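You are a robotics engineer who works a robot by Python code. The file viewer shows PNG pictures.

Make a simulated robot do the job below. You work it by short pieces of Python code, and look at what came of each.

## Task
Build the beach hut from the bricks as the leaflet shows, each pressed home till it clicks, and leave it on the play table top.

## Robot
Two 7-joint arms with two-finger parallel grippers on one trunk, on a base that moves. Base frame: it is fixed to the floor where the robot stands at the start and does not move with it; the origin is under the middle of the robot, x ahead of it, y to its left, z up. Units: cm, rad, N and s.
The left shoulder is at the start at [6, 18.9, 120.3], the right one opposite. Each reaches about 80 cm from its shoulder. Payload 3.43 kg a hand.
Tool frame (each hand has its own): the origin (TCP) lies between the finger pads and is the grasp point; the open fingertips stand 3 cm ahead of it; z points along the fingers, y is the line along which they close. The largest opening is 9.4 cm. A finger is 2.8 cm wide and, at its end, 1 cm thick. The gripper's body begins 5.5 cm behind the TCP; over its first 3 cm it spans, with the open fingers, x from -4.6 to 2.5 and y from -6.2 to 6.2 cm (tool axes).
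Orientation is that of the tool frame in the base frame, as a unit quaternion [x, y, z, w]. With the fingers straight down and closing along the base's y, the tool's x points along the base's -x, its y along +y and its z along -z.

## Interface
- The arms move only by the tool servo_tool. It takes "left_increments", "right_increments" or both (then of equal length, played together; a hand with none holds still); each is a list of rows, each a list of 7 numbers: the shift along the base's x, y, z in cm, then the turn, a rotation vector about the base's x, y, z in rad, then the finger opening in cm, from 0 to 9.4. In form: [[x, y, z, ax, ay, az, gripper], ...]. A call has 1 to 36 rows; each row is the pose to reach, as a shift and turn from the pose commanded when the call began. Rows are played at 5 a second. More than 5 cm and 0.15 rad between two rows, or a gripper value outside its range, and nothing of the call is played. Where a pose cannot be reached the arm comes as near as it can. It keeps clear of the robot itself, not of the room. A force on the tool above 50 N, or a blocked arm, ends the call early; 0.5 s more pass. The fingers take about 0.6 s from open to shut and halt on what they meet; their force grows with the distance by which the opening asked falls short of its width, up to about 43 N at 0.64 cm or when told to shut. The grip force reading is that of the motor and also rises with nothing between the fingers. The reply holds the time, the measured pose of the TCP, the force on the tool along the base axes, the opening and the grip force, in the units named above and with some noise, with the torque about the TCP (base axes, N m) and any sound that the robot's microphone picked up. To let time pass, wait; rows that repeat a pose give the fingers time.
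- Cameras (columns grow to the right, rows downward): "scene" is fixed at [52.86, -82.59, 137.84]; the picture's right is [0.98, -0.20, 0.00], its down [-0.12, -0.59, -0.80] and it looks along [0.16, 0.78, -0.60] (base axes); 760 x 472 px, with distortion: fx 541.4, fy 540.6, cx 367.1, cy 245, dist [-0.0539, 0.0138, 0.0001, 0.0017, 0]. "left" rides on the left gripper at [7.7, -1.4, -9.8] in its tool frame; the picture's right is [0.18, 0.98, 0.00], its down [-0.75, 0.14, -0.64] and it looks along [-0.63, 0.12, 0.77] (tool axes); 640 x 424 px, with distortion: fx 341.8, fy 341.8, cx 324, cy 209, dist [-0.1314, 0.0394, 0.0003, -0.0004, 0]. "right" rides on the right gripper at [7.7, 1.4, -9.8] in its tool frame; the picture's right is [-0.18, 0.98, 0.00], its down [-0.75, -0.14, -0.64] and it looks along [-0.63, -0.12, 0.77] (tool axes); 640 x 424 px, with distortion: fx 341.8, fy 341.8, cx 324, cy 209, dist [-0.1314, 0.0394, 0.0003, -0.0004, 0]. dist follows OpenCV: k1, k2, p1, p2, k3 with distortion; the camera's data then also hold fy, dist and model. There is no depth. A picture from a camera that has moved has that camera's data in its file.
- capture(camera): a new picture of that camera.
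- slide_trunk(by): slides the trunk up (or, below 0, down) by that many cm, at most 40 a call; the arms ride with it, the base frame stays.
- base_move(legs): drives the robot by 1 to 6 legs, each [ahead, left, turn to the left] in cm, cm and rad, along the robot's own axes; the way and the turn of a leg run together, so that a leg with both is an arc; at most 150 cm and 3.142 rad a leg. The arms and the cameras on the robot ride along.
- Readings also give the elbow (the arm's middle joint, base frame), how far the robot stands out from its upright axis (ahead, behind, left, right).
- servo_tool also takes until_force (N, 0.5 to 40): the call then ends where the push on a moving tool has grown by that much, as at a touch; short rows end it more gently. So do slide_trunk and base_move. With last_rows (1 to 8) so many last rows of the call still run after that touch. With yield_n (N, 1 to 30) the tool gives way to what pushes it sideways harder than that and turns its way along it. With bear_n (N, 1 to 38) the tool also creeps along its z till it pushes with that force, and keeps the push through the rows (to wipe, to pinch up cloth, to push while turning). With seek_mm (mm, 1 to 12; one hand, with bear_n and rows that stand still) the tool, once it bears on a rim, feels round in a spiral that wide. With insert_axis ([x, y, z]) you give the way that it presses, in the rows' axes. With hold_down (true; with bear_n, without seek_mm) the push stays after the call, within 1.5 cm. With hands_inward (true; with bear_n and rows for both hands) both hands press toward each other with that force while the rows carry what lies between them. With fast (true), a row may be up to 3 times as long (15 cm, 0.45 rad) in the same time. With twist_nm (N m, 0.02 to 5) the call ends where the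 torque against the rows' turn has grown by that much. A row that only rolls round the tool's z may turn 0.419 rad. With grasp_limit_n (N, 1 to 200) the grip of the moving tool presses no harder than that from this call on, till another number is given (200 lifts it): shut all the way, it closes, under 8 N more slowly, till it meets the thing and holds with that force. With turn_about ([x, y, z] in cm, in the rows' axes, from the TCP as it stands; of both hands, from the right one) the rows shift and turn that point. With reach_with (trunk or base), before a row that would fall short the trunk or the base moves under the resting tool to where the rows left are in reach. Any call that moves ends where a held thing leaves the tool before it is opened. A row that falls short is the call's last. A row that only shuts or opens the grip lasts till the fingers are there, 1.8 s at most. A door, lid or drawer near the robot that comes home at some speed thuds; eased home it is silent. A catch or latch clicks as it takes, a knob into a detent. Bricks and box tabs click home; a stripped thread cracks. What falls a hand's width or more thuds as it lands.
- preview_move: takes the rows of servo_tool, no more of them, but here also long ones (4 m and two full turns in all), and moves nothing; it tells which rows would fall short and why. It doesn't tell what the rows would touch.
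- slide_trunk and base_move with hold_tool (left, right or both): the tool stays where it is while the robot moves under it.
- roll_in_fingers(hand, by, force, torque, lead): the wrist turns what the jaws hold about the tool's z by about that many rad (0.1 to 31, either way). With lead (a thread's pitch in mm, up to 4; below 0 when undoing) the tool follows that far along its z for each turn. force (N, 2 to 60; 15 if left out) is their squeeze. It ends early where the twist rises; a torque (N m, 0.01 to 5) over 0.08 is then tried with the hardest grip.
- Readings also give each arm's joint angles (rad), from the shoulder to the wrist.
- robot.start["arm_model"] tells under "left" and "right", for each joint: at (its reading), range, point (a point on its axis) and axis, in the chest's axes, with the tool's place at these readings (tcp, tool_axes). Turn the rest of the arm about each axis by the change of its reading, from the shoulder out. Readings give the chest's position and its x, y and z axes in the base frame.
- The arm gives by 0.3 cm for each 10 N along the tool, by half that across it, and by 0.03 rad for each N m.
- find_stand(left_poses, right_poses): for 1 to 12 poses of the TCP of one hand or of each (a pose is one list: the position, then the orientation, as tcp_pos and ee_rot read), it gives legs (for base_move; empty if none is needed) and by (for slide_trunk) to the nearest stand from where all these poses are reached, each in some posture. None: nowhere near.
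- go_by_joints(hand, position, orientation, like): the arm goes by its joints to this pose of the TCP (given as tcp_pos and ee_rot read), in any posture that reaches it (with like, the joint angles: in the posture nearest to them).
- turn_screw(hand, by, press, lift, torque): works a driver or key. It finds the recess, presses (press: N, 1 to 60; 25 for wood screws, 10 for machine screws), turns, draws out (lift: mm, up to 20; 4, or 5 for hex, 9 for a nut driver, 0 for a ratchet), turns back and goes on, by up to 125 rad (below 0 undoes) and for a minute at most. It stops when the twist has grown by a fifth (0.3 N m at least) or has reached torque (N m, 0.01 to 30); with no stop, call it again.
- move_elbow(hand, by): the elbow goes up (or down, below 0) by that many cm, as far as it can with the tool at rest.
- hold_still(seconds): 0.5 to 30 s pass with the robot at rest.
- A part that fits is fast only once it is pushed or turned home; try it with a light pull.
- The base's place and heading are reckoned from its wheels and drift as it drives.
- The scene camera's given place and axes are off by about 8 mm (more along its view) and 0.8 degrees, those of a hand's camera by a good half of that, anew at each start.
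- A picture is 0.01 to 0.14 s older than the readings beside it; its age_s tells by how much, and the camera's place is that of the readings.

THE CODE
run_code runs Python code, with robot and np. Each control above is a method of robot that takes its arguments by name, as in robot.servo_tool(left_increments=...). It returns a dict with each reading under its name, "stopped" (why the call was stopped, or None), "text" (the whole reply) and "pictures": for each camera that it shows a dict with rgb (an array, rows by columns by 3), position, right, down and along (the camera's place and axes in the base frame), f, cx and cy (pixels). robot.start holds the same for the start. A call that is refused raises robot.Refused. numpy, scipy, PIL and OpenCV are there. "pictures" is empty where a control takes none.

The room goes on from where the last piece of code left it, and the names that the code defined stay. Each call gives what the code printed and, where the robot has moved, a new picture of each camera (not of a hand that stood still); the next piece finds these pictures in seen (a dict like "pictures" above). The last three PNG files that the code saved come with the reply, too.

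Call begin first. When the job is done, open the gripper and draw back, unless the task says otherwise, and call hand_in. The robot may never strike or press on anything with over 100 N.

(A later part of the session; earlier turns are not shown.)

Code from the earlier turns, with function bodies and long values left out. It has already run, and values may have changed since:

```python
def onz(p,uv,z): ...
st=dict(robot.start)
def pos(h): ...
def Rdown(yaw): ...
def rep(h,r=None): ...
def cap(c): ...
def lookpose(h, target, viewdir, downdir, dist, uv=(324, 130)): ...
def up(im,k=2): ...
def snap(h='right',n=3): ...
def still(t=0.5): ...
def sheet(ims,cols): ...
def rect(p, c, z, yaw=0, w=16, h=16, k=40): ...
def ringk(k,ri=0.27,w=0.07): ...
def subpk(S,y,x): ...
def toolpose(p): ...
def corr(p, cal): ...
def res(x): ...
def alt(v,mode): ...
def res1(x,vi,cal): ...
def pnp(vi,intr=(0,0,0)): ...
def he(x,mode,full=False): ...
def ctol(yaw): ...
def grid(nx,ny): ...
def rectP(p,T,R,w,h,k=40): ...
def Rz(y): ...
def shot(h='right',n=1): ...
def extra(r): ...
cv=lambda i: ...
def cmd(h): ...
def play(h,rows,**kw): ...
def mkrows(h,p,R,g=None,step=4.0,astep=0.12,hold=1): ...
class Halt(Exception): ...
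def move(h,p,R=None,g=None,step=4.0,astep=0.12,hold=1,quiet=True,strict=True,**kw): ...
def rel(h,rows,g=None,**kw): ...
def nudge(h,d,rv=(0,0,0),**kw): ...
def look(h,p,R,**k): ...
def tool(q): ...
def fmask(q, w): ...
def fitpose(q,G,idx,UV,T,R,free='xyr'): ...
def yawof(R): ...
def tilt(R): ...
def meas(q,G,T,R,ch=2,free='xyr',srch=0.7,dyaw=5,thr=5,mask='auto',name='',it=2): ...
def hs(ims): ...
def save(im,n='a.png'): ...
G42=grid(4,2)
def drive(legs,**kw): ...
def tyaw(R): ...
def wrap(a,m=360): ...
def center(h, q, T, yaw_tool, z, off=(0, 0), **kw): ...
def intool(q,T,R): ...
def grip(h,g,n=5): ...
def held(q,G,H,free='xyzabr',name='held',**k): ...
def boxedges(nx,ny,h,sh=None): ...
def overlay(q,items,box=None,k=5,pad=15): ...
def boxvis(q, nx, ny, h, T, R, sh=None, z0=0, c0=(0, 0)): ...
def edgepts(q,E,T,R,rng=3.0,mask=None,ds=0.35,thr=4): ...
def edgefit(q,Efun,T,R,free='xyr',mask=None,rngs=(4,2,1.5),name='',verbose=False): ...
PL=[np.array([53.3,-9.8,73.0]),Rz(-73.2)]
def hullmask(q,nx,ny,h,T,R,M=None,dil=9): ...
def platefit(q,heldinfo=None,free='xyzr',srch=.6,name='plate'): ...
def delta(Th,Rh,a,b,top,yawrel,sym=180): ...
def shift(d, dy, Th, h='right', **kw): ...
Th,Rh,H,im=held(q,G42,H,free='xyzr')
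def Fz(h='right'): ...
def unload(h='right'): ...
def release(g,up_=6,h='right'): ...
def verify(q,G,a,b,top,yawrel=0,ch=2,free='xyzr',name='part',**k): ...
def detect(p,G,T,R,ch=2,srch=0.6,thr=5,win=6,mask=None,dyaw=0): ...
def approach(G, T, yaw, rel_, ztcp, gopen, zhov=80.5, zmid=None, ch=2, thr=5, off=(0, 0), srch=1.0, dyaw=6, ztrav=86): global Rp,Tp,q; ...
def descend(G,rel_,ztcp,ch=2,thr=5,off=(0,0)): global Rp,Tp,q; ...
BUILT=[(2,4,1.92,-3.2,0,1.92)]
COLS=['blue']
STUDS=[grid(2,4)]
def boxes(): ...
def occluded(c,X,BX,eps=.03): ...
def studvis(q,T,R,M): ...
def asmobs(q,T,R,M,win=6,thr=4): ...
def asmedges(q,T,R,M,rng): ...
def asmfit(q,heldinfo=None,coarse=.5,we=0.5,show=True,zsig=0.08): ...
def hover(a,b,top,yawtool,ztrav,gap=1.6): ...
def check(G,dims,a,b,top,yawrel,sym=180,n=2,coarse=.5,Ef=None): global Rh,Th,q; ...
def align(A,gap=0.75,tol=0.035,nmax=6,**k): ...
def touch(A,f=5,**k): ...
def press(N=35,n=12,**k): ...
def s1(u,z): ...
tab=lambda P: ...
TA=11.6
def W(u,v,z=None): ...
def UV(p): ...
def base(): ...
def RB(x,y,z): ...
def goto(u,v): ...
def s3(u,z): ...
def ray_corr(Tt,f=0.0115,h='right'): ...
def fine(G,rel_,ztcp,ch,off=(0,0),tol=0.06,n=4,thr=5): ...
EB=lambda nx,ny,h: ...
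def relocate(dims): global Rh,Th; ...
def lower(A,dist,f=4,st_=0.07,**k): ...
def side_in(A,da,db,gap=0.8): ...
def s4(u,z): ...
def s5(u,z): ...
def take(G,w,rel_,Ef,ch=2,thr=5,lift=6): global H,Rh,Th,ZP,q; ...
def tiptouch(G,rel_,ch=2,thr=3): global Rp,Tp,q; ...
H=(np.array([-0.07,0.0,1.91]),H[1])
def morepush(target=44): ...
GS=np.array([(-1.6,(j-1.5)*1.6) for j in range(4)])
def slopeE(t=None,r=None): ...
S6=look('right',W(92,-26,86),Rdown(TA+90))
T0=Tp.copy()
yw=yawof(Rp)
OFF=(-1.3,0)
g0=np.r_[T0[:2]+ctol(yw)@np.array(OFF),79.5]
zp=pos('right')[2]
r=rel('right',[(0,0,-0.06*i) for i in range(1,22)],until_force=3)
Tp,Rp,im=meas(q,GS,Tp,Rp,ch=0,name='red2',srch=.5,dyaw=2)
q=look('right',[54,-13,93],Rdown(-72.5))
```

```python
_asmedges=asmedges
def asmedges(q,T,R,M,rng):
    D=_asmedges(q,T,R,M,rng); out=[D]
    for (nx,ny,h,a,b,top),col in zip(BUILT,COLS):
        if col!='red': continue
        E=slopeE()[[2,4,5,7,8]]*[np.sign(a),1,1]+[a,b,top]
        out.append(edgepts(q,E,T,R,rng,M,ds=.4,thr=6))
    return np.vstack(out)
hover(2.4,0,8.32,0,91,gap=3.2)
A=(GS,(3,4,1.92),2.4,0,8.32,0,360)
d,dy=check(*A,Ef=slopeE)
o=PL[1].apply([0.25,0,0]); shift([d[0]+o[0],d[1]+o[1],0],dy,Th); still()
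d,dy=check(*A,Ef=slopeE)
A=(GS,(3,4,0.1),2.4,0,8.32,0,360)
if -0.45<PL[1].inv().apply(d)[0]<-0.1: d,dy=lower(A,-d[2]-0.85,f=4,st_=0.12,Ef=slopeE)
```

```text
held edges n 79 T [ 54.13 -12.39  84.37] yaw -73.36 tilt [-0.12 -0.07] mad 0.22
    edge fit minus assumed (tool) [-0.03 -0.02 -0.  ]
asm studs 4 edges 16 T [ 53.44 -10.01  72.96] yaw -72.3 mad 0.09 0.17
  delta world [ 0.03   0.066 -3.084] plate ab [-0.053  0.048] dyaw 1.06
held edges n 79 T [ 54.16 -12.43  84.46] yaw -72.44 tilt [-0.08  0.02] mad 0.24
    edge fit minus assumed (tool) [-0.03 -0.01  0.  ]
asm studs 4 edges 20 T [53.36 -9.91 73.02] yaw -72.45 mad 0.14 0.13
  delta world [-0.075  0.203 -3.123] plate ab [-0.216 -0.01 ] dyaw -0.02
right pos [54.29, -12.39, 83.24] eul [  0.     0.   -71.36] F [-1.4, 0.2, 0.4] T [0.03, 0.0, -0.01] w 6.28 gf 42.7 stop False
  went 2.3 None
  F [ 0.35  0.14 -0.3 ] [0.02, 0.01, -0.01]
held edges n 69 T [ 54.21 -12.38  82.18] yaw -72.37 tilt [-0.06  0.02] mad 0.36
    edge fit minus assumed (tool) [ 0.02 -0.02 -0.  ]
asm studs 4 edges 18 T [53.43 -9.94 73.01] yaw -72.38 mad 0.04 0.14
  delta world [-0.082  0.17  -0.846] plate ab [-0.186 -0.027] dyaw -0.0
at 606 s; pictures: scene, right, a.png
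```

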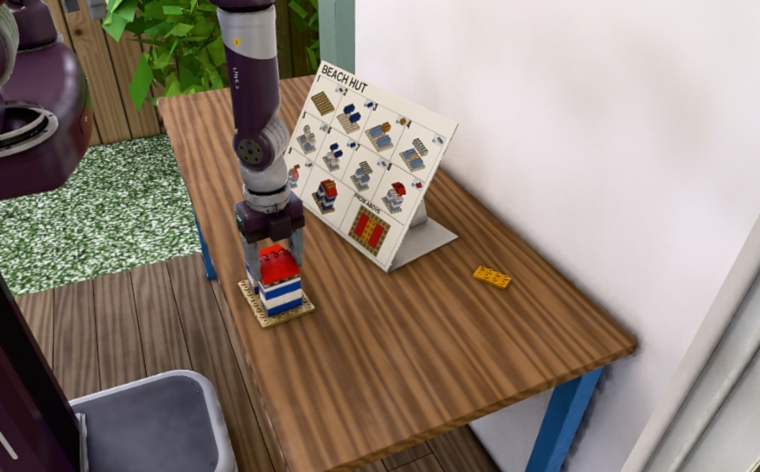

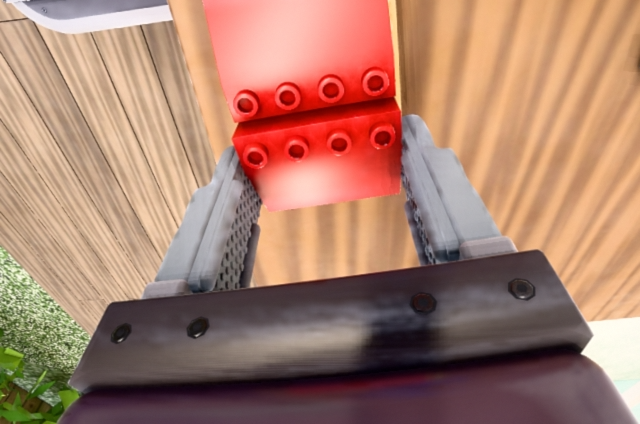

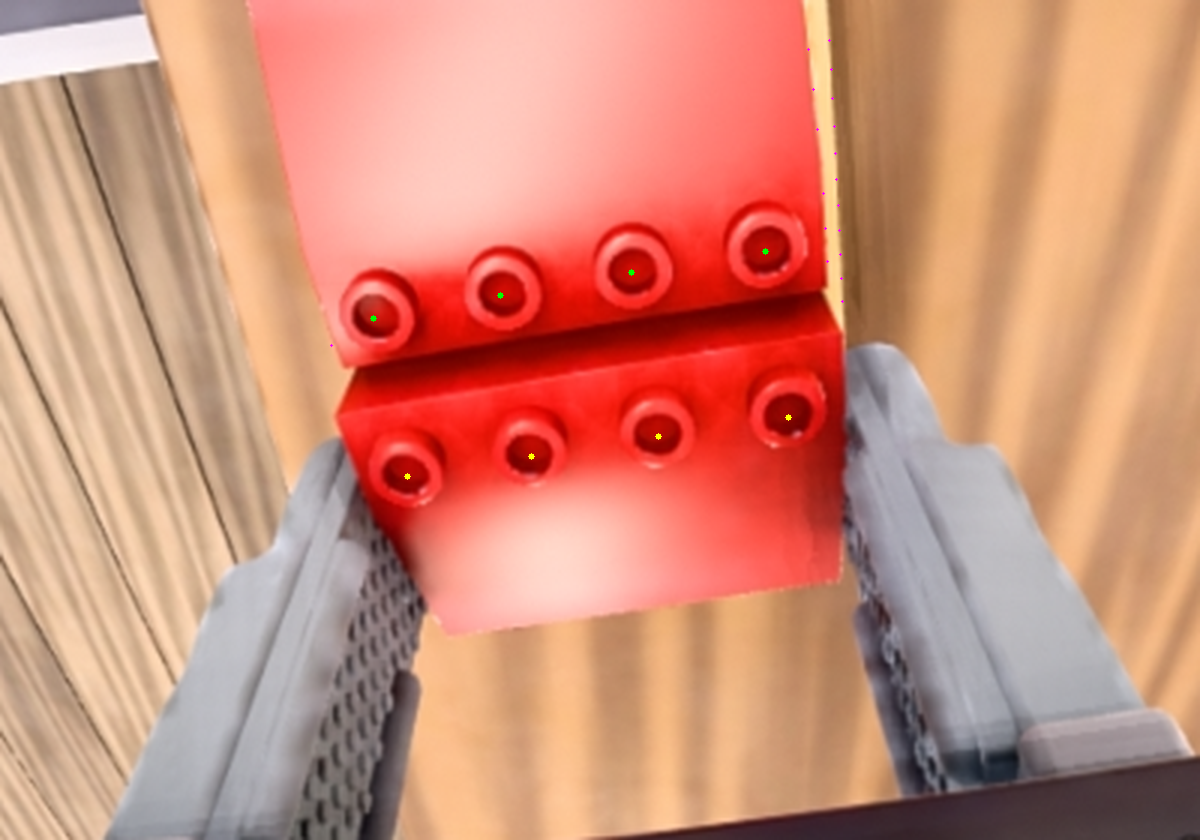

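```python
d,dy=align(A,gap=0.75,tol=0.045,nmax=5,Ef=slopeE)
d,dy=lower(A,1.2,f=5,Ef=slopeE); ok=False
if np.linalg.norm(d[:2])<0.13:
    ok=press(38,n=18); still(); d,dy=check(*A,Ef=slopeE)
print('clicked',ok,'expected seat',ZP+7.04)
```

```text
held edges n 69 T [ 54.21 -12.38  82.18] yaw -72.37 tilt [-0.06  0.02] mad 0.4
    edge fit minus assumed (tool) [ 0.03 -0.02 -0.  ]
asm studs 4 edges 18 T [53.43 -9.94 73.01] yaw -72.38 mad 0.05 0.14
  delta world [-0.082  0.169 -0.846] plate ab [-0.186 -0.027] dyaw -0.01
held edges n 65 T [ 54.11 -12.27  82.21] yaw -72.36 tilt [-0.22  0.04] mad 0.32
    edge fit minus assumed (tool) [ 0.02 -0.02 -0.  ]
asm studs 4 edges 23 T [ 53.43 -10.    72.98] yaw -72.21 mad 0.26 0.29
  delta world [ 0.029  0.002 -0.907] plate ab [0.007 0.028] dyaw 0.15
right pos [54.14, -12.21, 82.85] eul [  0.     0.   -71.36] F [0.1, 0.5, -1.1] T [0.03, -0.04, -0.02] w 6.28 gf 42.9 stop True
  went 0.56 None
  F [-0.25  0.02 -0.76] [-0.02, 0.02, -0.01]
held edges n 63 T [ 54.1  -12.31  81.62] yaw -72.3 tilt [-0.08  0.  ] mad 0.31
    edge fit minus assumed (tool) [ 0.01 -0.02 -0.  ]
asm studs 4 edges 24 T [ 53.37 -10.01  72.98] yaw -72.09 mad 0.13 0.15
  delta world [-0.018  0.024 -0.313] plate ab [-0.028 -0.01 ] dyaw 0.22
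right pos [54.12, -12.3, 82.51] eul [  0.39  -0.15 -71.45] F [1.1, -2.5, 37.3] T [-0.05, 0.26, -0.02] w 6.28 gf 43.1 stop None
  PRESS ['time_s: 614.6', 'heard: click'] went 0.35
held edges n 59 T [ 54.14 -12.33  81.18] yaw -72.37 tilt [-0.39 -0.11] mad 0.36
    edge fit minus assumed (tool) [-0.02 -0.01 -0.  ]
asm studs 4 edges 21 T [53.38 -9.98 72.97] yaw -72.04 mad 0.13 0.25
  delta world [-0.022  0.05   0.107] plate ab [-0.054 -0.005] dyaw 0.33
clicked True expected seat 82.50594994779551
at 615 s; pictures: scene, right, a.png
```

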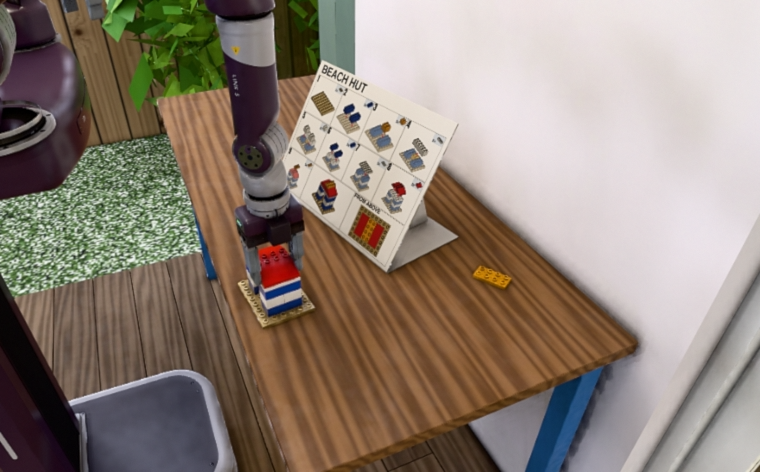

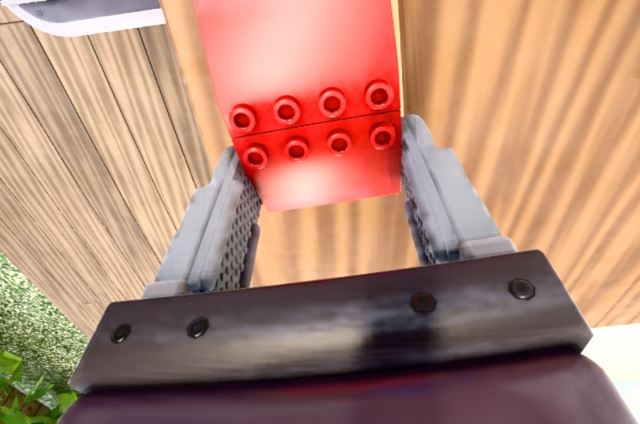

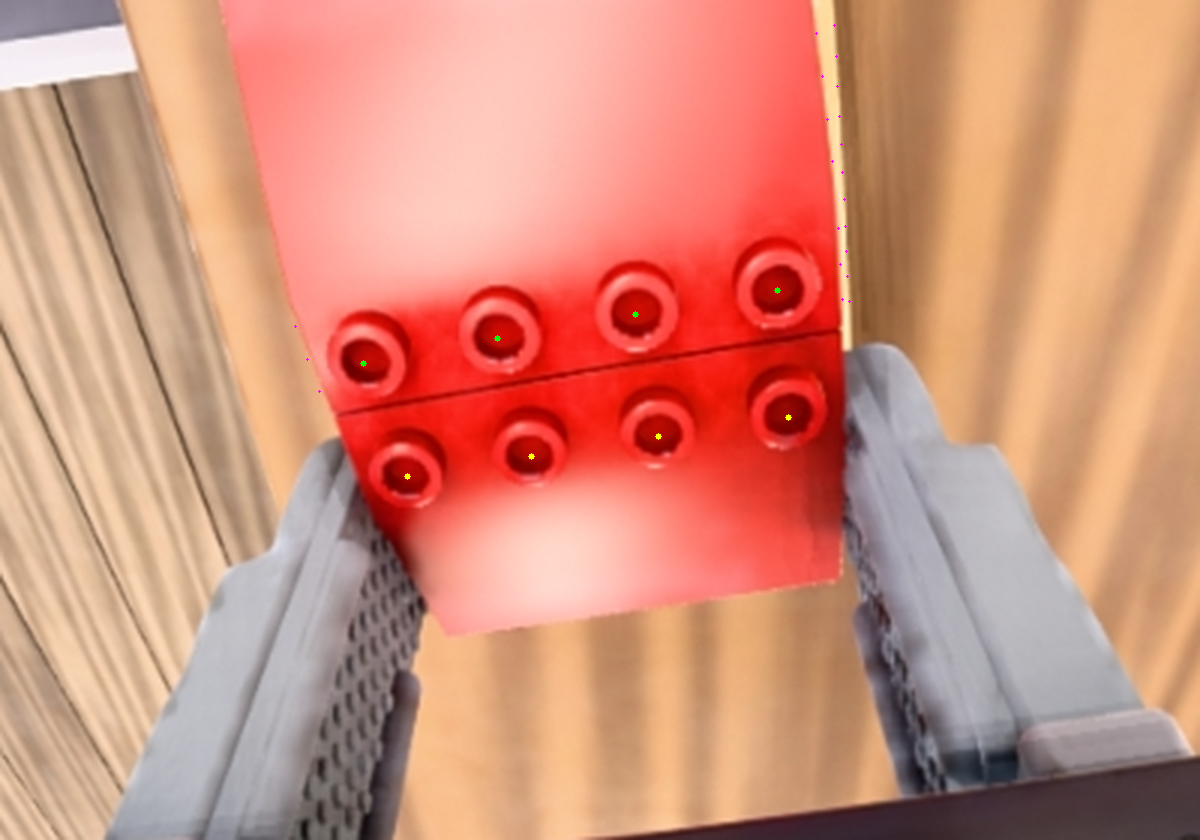

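```python
release(7.6)
BUILT.append((3,4,1.92,2.4,0,8.32));COLS.append('red');STUDS.append(GS.copy())
q=look('right',[53.2,-9,93],Rdown(-72),g=9.4); save(asmfit(q),'c.png')
move('right',RB(34,-30,93),Rdown(43.7),g=8.0)
goto(39,-10)
move('right',[94,-14,86],Rdown(43.7))
approach(G42,[94,-13.1,73.0],133.7,-90,75.1,8.0,zhov=79.5,ztrav=None,srch=1.0,dyaw=3,ch=1,zmid=76.6)
print(st['right_joint angles'])
```

```text
unloaded F [-0.15  0.    0.89] z 82.52
  released 7.66 ['time_s: 619.0']
right pos [54.28, -12.36, 88.39] eul [ 1.600e-01 -3.000e-02 -7.129e+01] F [0.6, -0.1, -0.6] T [0.0, 0.05, 0.01] w 7.66 gf 0.0 stop None
    ['time_s: 620.9']
asm studs 8 edges 137 T [ 53.37 -10.04  73.07] yaw -71.97 mad 0.15 0.2
[40.88, -1.87, 0.214] ['time_s: 629.7'] None
base uv [ 39.7 -10.1] 12.3
hover n 8 / 8 T [ 93.84 -12.69  73.  ] yaw 134.06 tilt [0. 0.] rms 0.11
mid n 8 / 8 T [ 93.82 -12.42  73.  ] yaw 134.26 tilt [0. 0.] rms 0.2
   in tool [0.1  0.03 3.49]
[0.058, 1.58, -0.199, 1.445, -0.003, 0.314, -0.616]
at 634 s; pictures: scene, right, left, c.png, a.png
```

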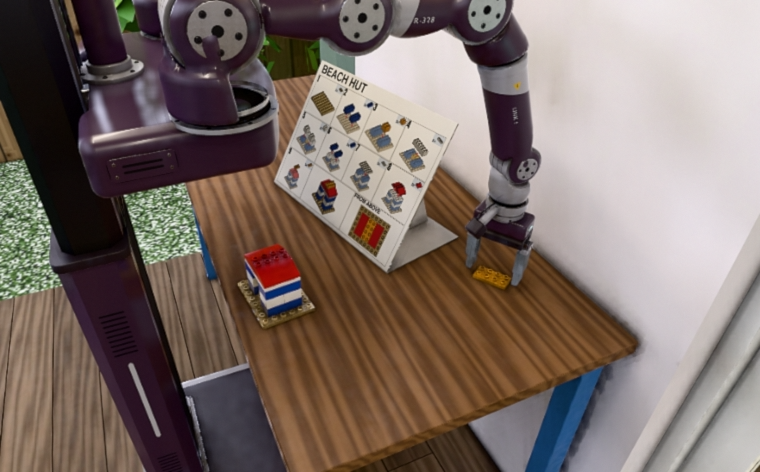

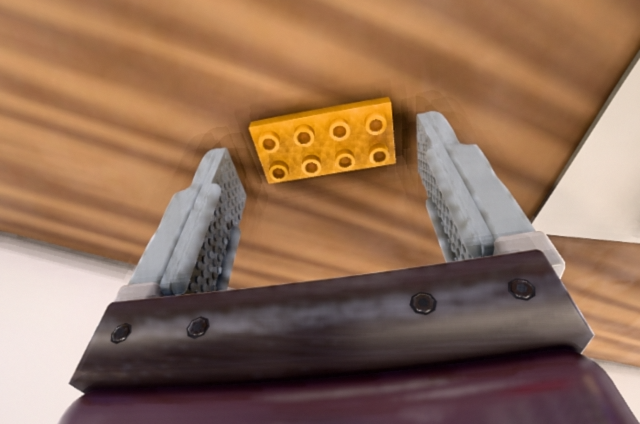

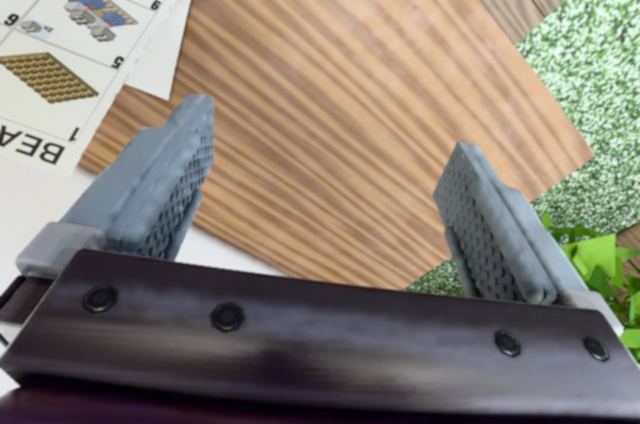

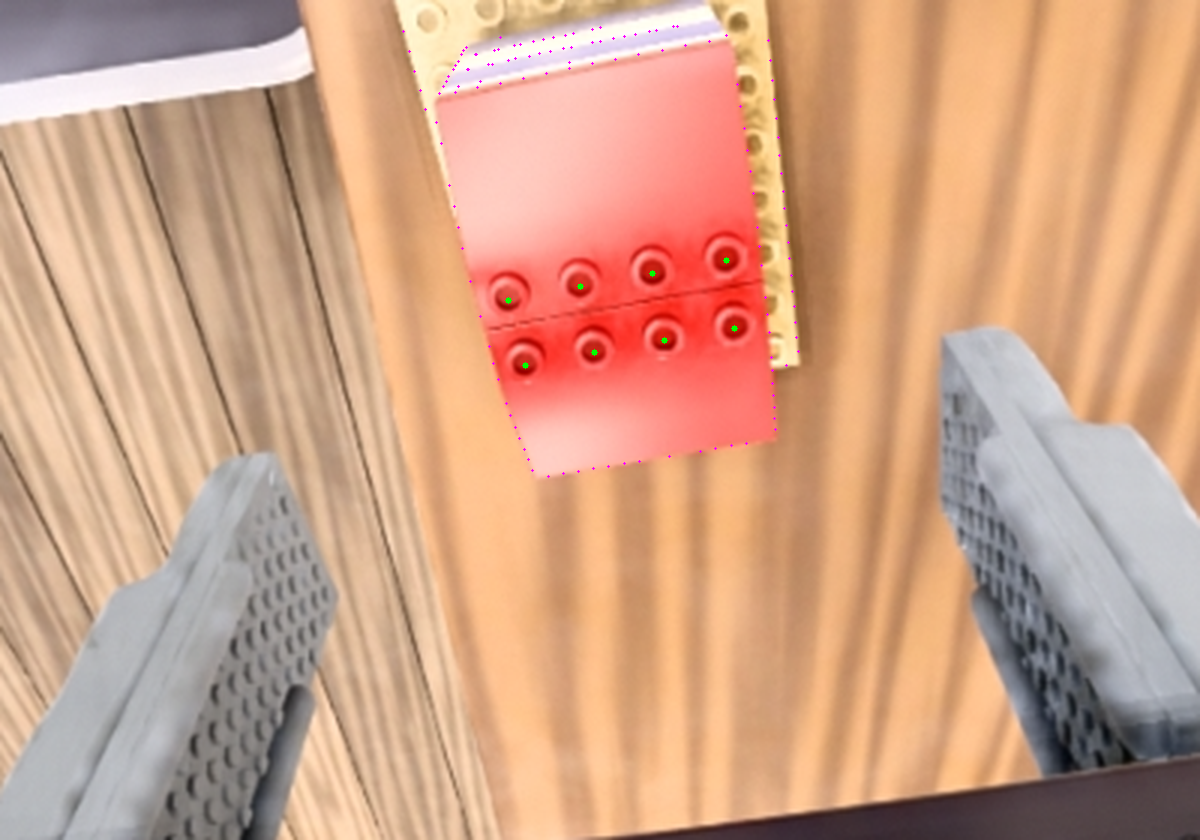

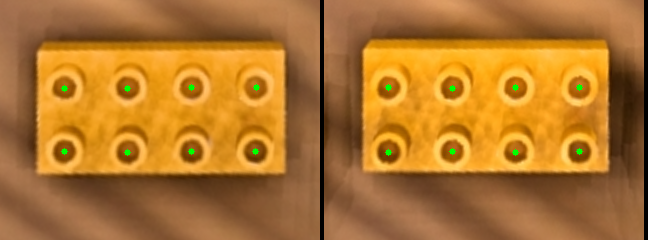

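```python
tiptouch(G42,-90,ch=1,thr=5)
zt=pos('right')[2]; nudge('right',[0,0,0.07]); still(); print('raised',pos('right')[2]-zt)
take(G42,6.4,-90,EB(4,2,.64),ch=1,lift=3)
```

```text
low n 8 / 8 T [ 93.68 -12.65  73.  ] yaw 134.08 tilt [0. 0.] rms 0.31
   in tool [-0.02  0.06  2.69] dyaw -0.01
right pos [93.9, -12.77, 75.77] eul [4.000e-02 1.100e-01 4.416e+01] F [0.2, 0.7, 0.0] T [0.02, 0.0, 0.0] w 7.97 gf 0.1 stop None
right pos [93.83, -12.77, 74.92] eul [4.000e-02 1.100e-01 4.416e+01] F [-0.5, 0.5, 0.1] T [-0.01, 0.01, -0.02] w 7.97 gf 0.0 stop True
[-0.27  0.53 -0.14]
[-0.28  0.27 -0.07] [ 93.82 -12.76  74.93]
low n 8 / 8 T [ 93.78 -12.57  73.  ] yaw 134.09 tilt [0. 0.] rms 0.28
   in tool [-0.06 -0.01  1.9 ] dyaw 0.07
raised 0.01999999999999602
right pos [93.79, -12.77, 75.05] eul [ 0.13 -0.3  44.16] F [-0.5, 0.3, 0.2] T [0.01, 0.0, 0.03] w 6.29 gf 43.2 stop None
    ['time_s: 644.9']
right pos [93.78, -12.63, 78.12] eul [ 0.13 -0.3  44.16] F [-0.2, 0.2, -0.1] T [0.0, 0.05, -0.02] w 6.29 gf 43.6 stop None
held(free) n 8 / 8 T [ 93.8  -12.61  75.94] yaw 134.43 tilt [-0.09 -0.1 ] rms 0.25
    in tool [-0.25 -0.02  2.11] [ 0.   -0.   90.29]
held n 8 / 8 T [ 93.76 -12.64  76.02] yaw 134.14 tilt [-0.09 -0.1 ] rms 0.34
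    in tool [-0.2  -0.01  2.03] [ 0.  0. 90.]
   pick z 75.03
xy edges n 68 T [ 93.77 -12.61  76.02] yaw 134.14 tilt [-0.09 -0.1 ] mad 0.2
       [-0.23  0.    2.03] corr [-0.14  0.02  1.89] [ 0.  0. 90.]
xyzr edges n 68 T [ 93.78 -12.6   75.99] yaw 134.33 tilt [-0.09 -0.1 ] mad 0.15
       [-0.24 -0.    2.05] corr [-0.15  0.02  1.92] [ 0.   -0.   90.19]
xyzabr edges n 67 T [ 93.76 -12.61  76.05] yaw 134.44 tilt [0.83 0.54] mad 0.13
       [-0.22  0.01  2.  ] corr [-0.13  0.02  1.86] [ 1.1  -0.18 90.29]
H [-0.19  0.01  1.97]
at 647 s; pictures: scene, right, b.png
```

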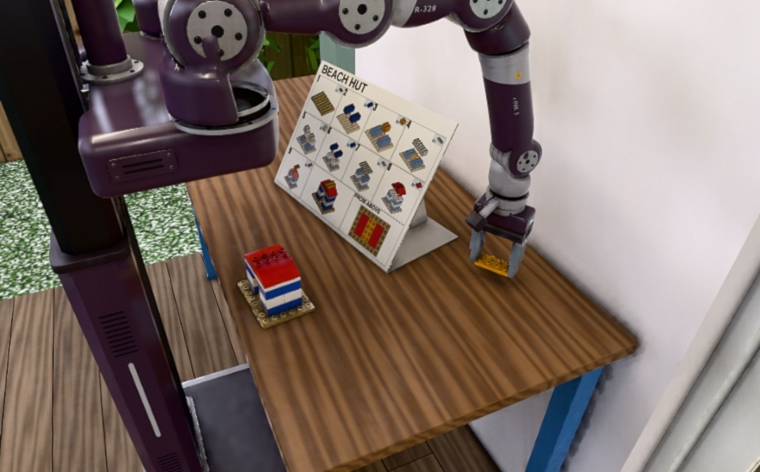

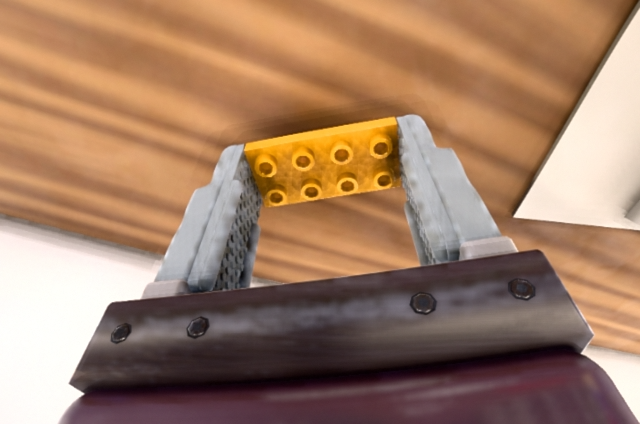

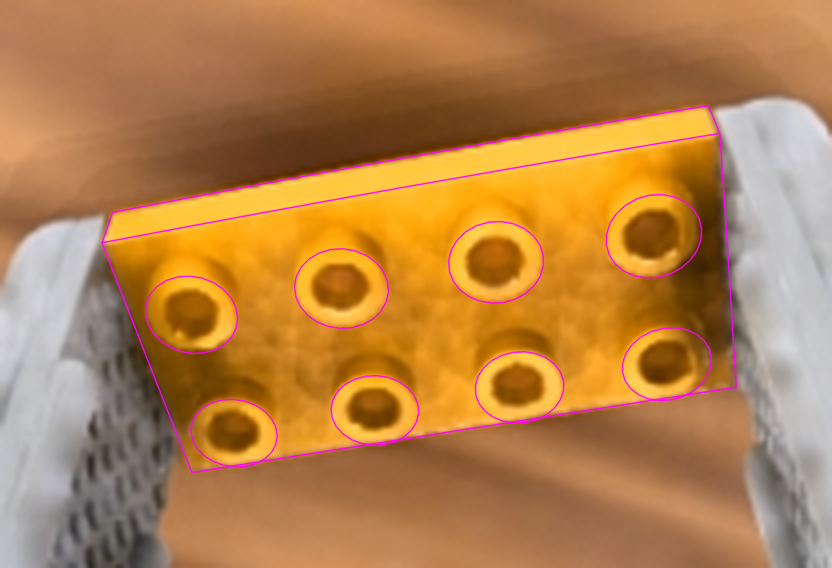

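```python
H=(np.array([-0.22,0.0,2.02]),H[1])
move('right',[93,-15,86],cmd('right')[1])
move('right',W(76,-39,93),Rdown(80))
goto(14,-5)
q=look('right',[53.8,-11.5,94],Rdown(108))
relocate((4,2,.64))
_ae2=asmedges; WIDE=[1.0]
def asmedges(q,T,R,M,rng): return _ae2(q,T,R,M,rng*WIDE[0])
_af=asmfit
def asmfit(q,heldinfo=None,coarse=.5,**k):
    if coarse==0:
        WIDE[0]=2.2; _af(q,heldinfo,coarse=0,**k); WIDE[0]=1.0
    return _af(q,heldinfo,coarse=coarse,**k)
hover(0,0,8.96,180,92,gap=3.5)
A=(G42,(4,2,.64),0,0,8.96,90)
d,dy=check(*A,coarse=0)
```

```text
[14.58, -1.9, 0.209] ['time_s: 651.9'] None
base uv [13.9 -4.8] 12.0
asm studs 15 edges 129 T [53.3  -9.84 73.06] yaw -72.18 mad 0.25 0.22
asm studs 15 edges 133 T [53.3  -9.84 73.06] yaw -72.19 mad 0.24 0.22
held edges n 65 T [52.86 -9.87 85.68] yaw -161.93 tilt [-0.17  0.09] mad 0.17
    edge fit minus assumed (tool) [-0.01 -0.   -0.  ]
asm studs 4 edges 122 T [53.39 -9.93 72.93] yaw -72.36 mad 0.13 0.34
asm studs 4 edges 105 T [53.39 -9.94 72.95] yaw -72.31 mad 0.09 0.28
  delta world [ 0.533 -0.063 -3.777] plate ab [0.222 0.489] dyaw -0.38
at 656 s; pictures: scene, right, left, c.png, a.png
```

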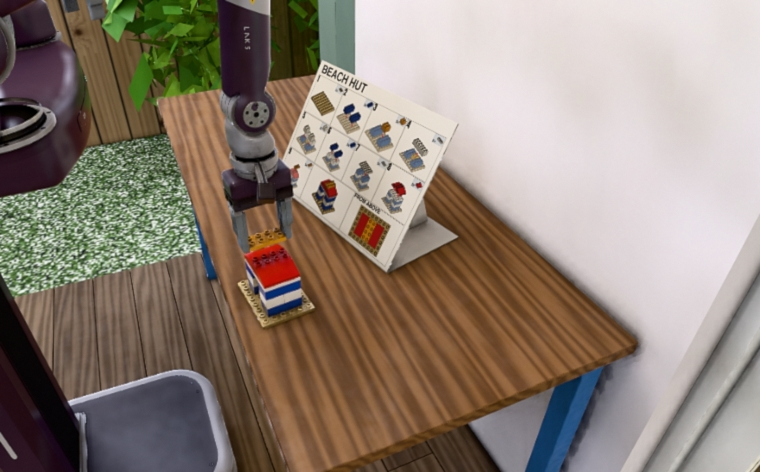

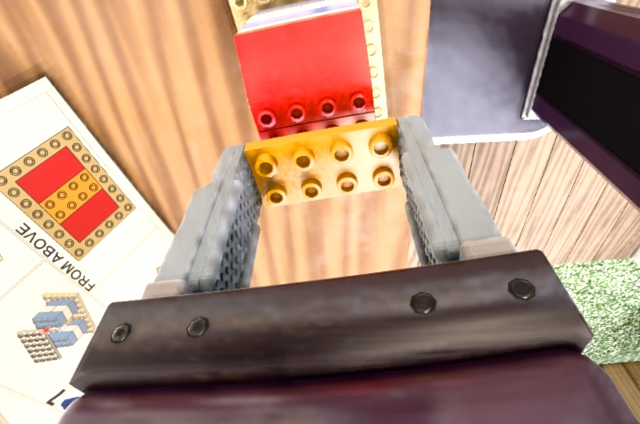

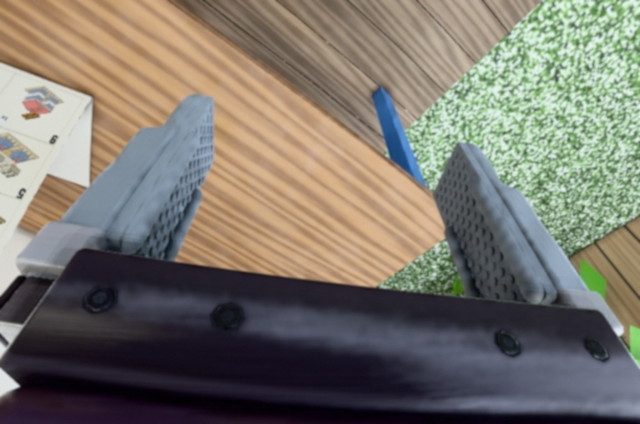

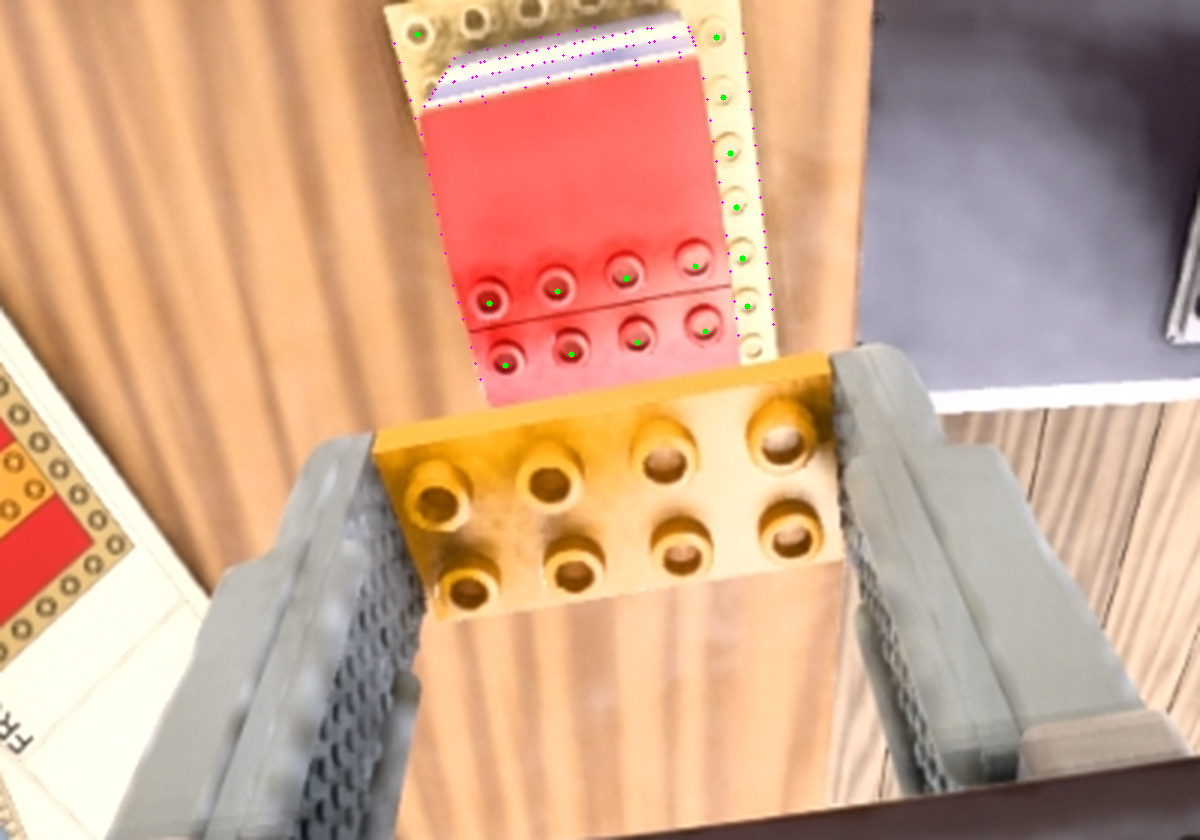

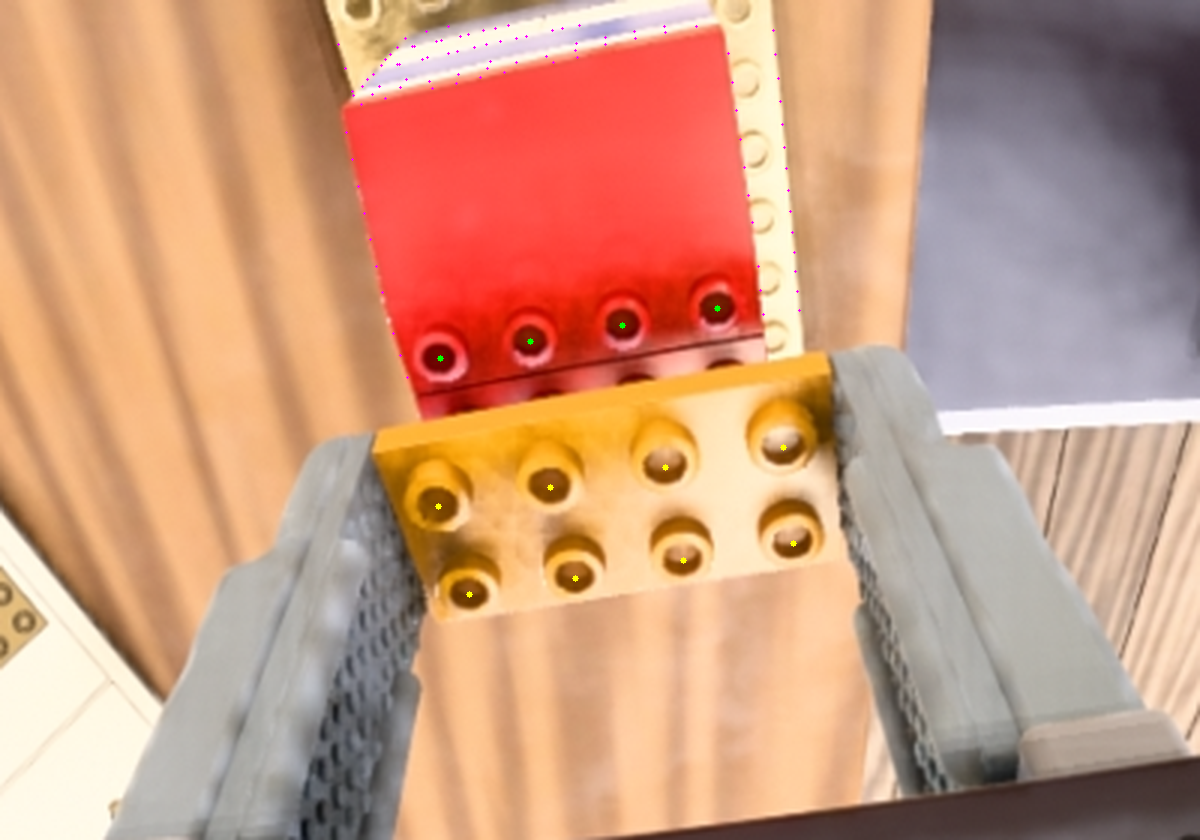

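```python
d,dy=align(A,gap=3.4,tol=0.08,nmax=2,coarse=0)
d,dy=align(A,gap=0.75,tol=0.045,nmax=5,coarse=0)
```

```text
held edges n 65 T [52.86 -9.87 85.68] yaw -161.93 tilt [-0.17  0.09] mad 0.17
    edge fit minus assumed (tool) [-0.01 -0.   -0.  ]
asm studs 4 edges 123 T [53.38 -9.93 72.93] yaw -72.29 mad 0.12 0.33
asm studs 4 edges 101 T [53.39 -9.94 72.95] yaw -72.32 mad 0.09 0.31
  delta world [ 0.532 -0.062 -3.779] plate ab [0.22  0.489] dyaw -0.39
held edges n 64 T [53.33 -9.96 85.24] yaw -162.33 tilt [-0.11  0.  ] mad 0.2
    edge fit minus assumed (tool) [-0.    0.01 -0.  ]
asm studs 4 edges 132 T [53.38 -9.93 72.9 ] yaw -72.09 mad 0.31 0.31
asm studs 4 edges 127 T [53.38 -9.95 72.91] yaw -72.15 mad 0.18 0.23
  delta world [ 0.041  0.011 -3.364] plate ab [0.002 0.043] dyaw 0.18
held edges n 64 T [53.33 -9.96 85.24] yaw -162.33 tilt [-0.11  0.  ] mad 0.21
    edge fit minus assumed (tool) [-0.    0.01 -0.  ]
asm studs 4 edges 133 T [53.38 -9.93 72.9 ] yaw -72.1 mad 0.32 0.32
asm studs 4 edges 127 T [53.38 -9.94 72.91] yaw -72.14 mad 0.2 0.23
  delta world [ 0.041  0.012 -3.366] plate ab [0.002 0.043] dyaw 0.19
held edges n 65 T [53.44 -9.97 82.68] yaw -162.29 tilt [-0.14 -0.05] mad 0.21
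    edge fit minus assumed (tool) [-0.    0.01 -0.  ]
asm studs 2 edges 148 T [53.43 -9.98 73.  ] yaw -72.14 mad 0.33 0.25
asm studs 1 edges 156 T [53.43 -9.99 73.  ] yaw -72.14 mad 0.21 0.23
  delta world [-0.021 -0.013 -0.721] plate ab [ 0.006 -0.024] dyaw 0.14
at 660 s; pictures: scene, right, a.png
```

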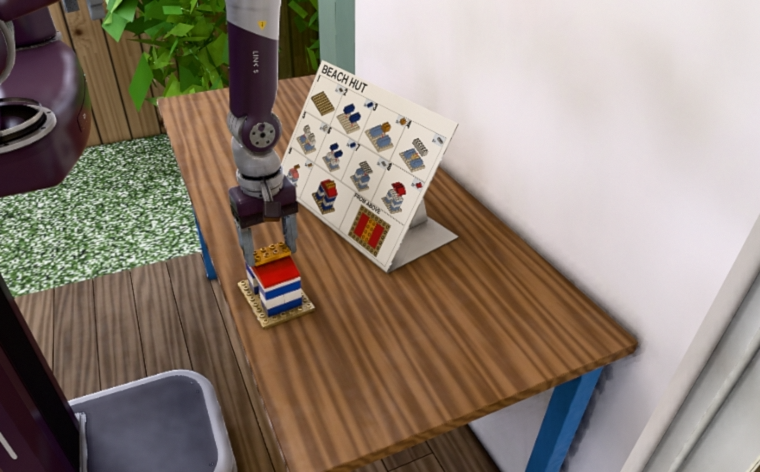

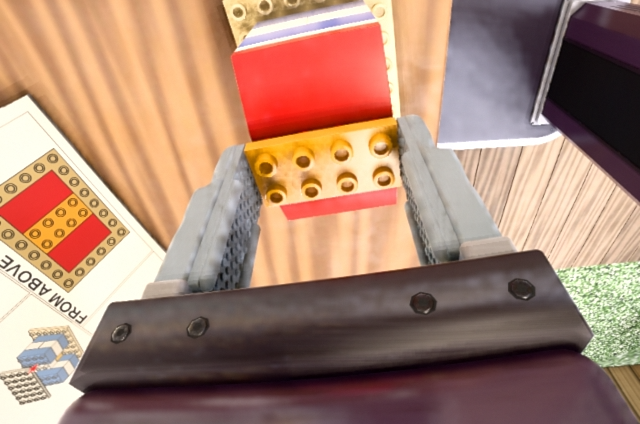

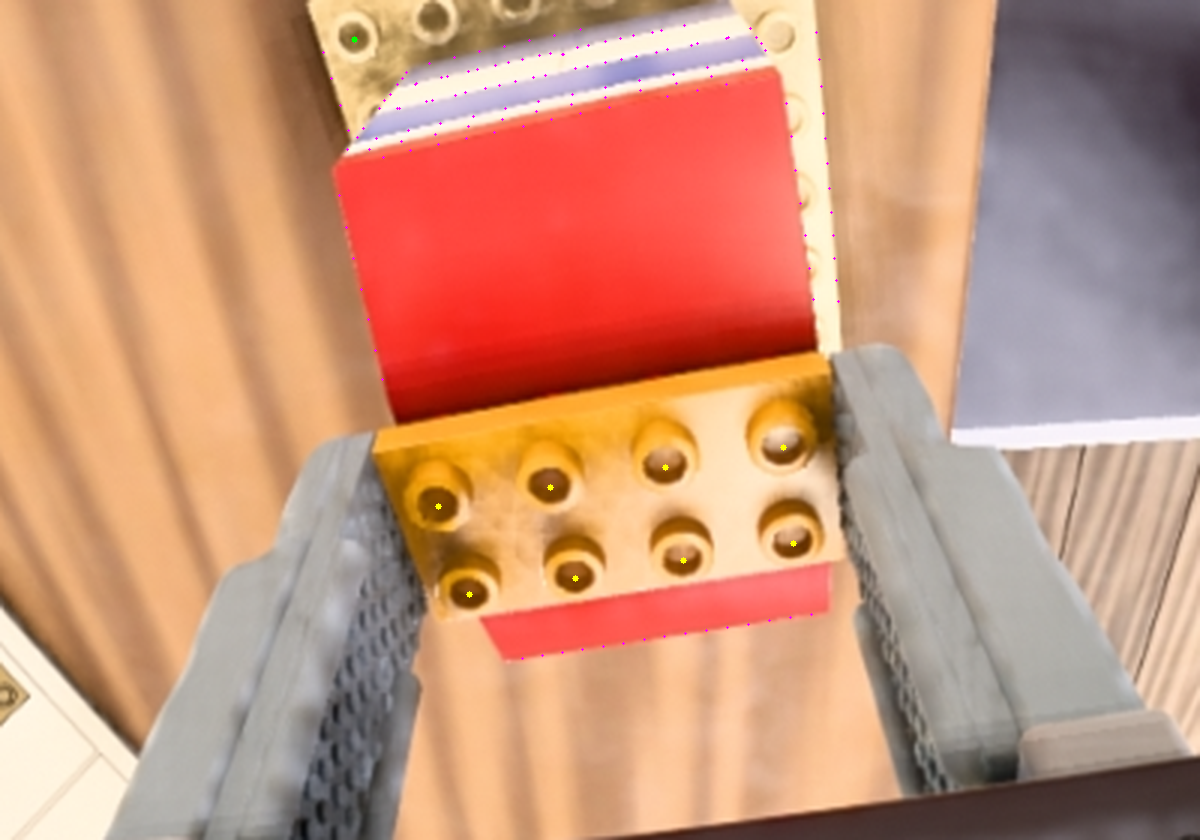

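```python
d,dy=lower(A,1.2,f=5,coarse=0); ok=False
if np.linalg.norm(d[:2])<0.13:
    ok=press(35,n=16); still(); d,dy=check(*A,coarse=0)
print('clicked',ok,'expected seat',ZP+8.96)
```

```text
right pos [53.58, -10.22, 84.43] eul [ -0.18  -0.14 107.57] F [-0.2, 0.2, -0.2] T [0.05, -0.03, -0.01] w 6.29 gf 42.6 stop True
  went 0.33 None
  F [-0.4  -0.18 -1.35] [0.0, -0.02, -0.01]
held edges n 66 T [53.41 -9.92 82.27] yaw -162.31 tilt [-0.11 -0.04] mad 0.18
    edge fit minus assumed (tool) [-0.01  0.   -0.  ]
asm studs 1 edges 149 T [53.42 -9.92 72.95] yaw -72.48 mad 0.24 0.27
asm studs 1 edges 164 T [53.42 -9.92 72.95] yaw -72.51 mad 0.17 0.25
  delta world [ 0.003  0.009 -0.366] plate ab [-0.008  0.006] dyaw -0.2
right pos [53.68, -10.2, 83.95] eul [ 7.0000e-02 -9.0000e-02  1.0757e+02] F [0.5, -3.5, 35.3] T [-0.09, 0.26, 0.06] w 6.29 gf 43.2 stop None
  PRESS ['time_s: 665.9', 'heard: click'] went 0.38
held edges n 69 T [53.54 -9.84 81.9 ] yaw -162.27 tilt [-0.06  0.06] mad 0.17
    edge fit minus assumed (tool) [-0.01  0.   -0.  ]
asm studs 2 edges 154 T [53.56 -9.84 72.93] yaw -72.41 mad 0.52 0.32
asm studs 2 edges 167 T [53.56 -9.85 72.93] yaw -72.43 mad 0.49 0.24
  delta world [ 0.019  0.001 -0.011] plate ab [0.004 0.019] dyaw -0.15
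clicked True expected seat 83.98626508166973
at 666 s; pictures: scene, right, a.png
```

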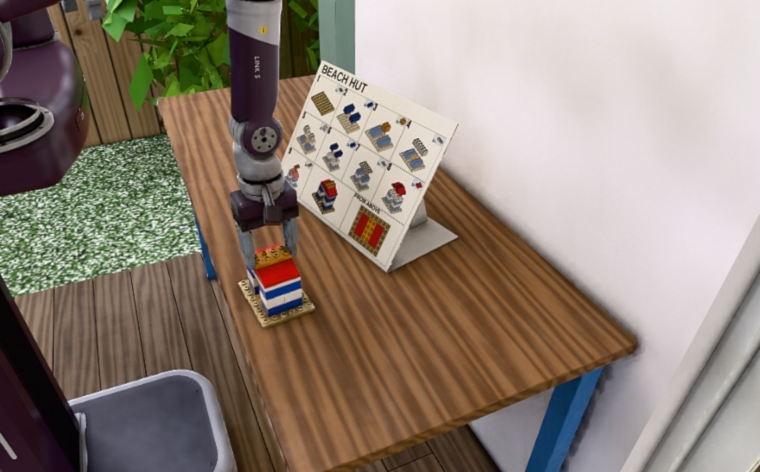

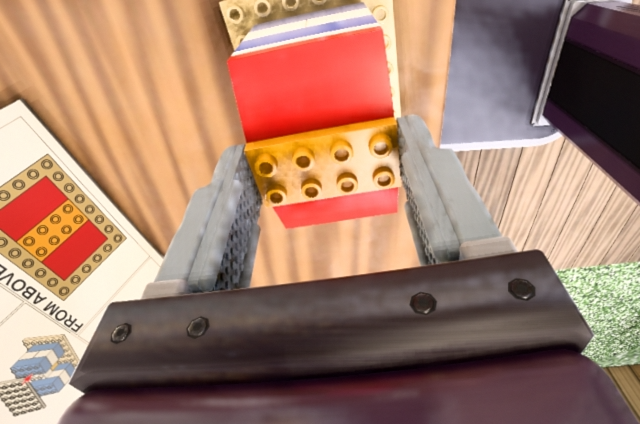

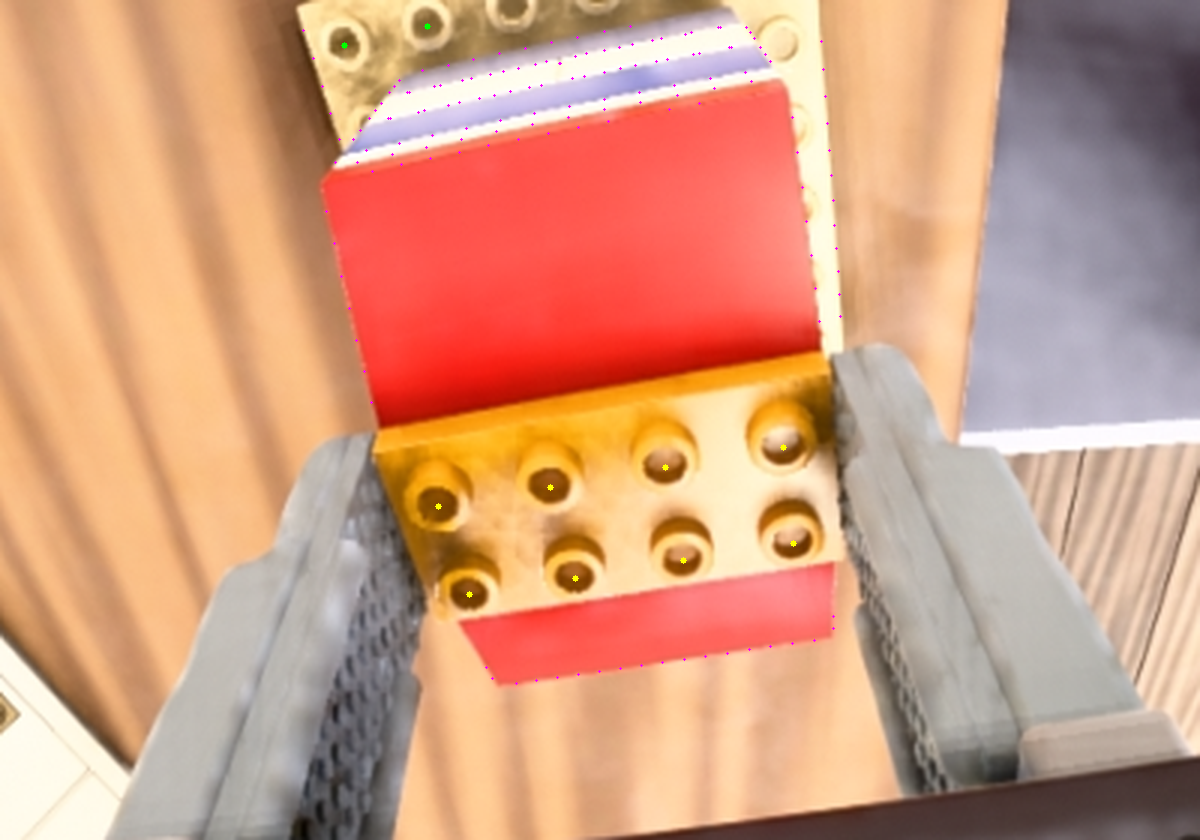

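```python
release(7.6)
BUILT.append((2,4,.64,0,0,8.96));COLS.append('yellow');STUDS.append(grid(2,4))
move('right',[53.5,-10,95],Rdown(60),g=9.4)
goto(-2,-4)
Cc=PL[0]+[0,0,4.0]; VW=[]
def hutview(az,el=27,dist=26):
    v=np.r_[np.cos(np.radians(el))*np.array([np.cos(np.radians(az)),np.sin(np.radians(az))]),-np.sin(np.radians(el))]
    p_,R_=lookpose('right',Cc,v,[0,0,1],dist,uv=(324,115))
    tips=np.array([p_+R_.apply([a,b,3]) for a in(-1.4,1.4) for b in (-5.7,5.7)])
    print('tcp',np.round(p_,1),'tips dist',np.round(np.linalg.norm(tips[:,:2]-Cc[:2],axis=1).min(),1),'z',np.round(tips[:,2].min(),1))
    move('right',np.r_[p_[:2],94],R_); q=look('right',p_,R_); move('right',np.r_[p_[:2],94],R_); VW.append(q)
    return np.array(up(q['rgb'][:240,190:460][::-1,::-1].copy(),3.2))
ims=[hutview(17),hutview(62)]
save(hs(ims))
```

```text
unloaded F [ 0.48 -0.07  0.99] z 83.96
  released 7.56 ['time_s: 670.3']
right pos [53.69, -10.1, 89.83] eul [  0.     0.   107.57] F [-0.2, 0.6, 0.8] T [-0.02, 0.02, -0.02] w 7.56 gf 0.2 stop None
    ['time_s: 672.1']
[-0.74, -4.54, 0.211] ['time_s: 675.9'] None
base uv [-1.6 -4.3] 12.1
tcp [ 43.1 -13.   85.9] tips dist 8.9 z 82.1
right pos [41.88, -12.94, 94.34] eul [ -7.67 -28.08  37.78] F [0.1, -0.6, 0.1] T [0.01, 0.0, 0.03] w 9.37 gf 0.0 stop None
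    ['time_s: 678.5', 'right hand out of reach, approached as far as the arm can: row 7 (row 7: joint 3, 7 at its end (1 is at the shoulder); short by 0.6 cm and 0.105 rad)']
Traceback (most recent call last):
  File "code94", line 14, in <module>
    ims=[hutview(17),hutview(62)]
         ~~~~~~~^^^^
  File "code94", line 12, in hutview
    move('right',np.r_[p_[:2],94],R_); q=look('right',p_,R_); move('right',np.r_[p_[:2],94],R_); VW.append(q)
    ~~~~^^^^^^^^^^^^^^^^^^^^^^^^^^^^^
  File "code21", line 26, in move
    if bad and strict and 'until_force' not in kw: raise Halt('move')
                                                   ^^^^^^^^^^^^^^^^^^
Halt: move
at 679 s; pictures: scene, right, left
```

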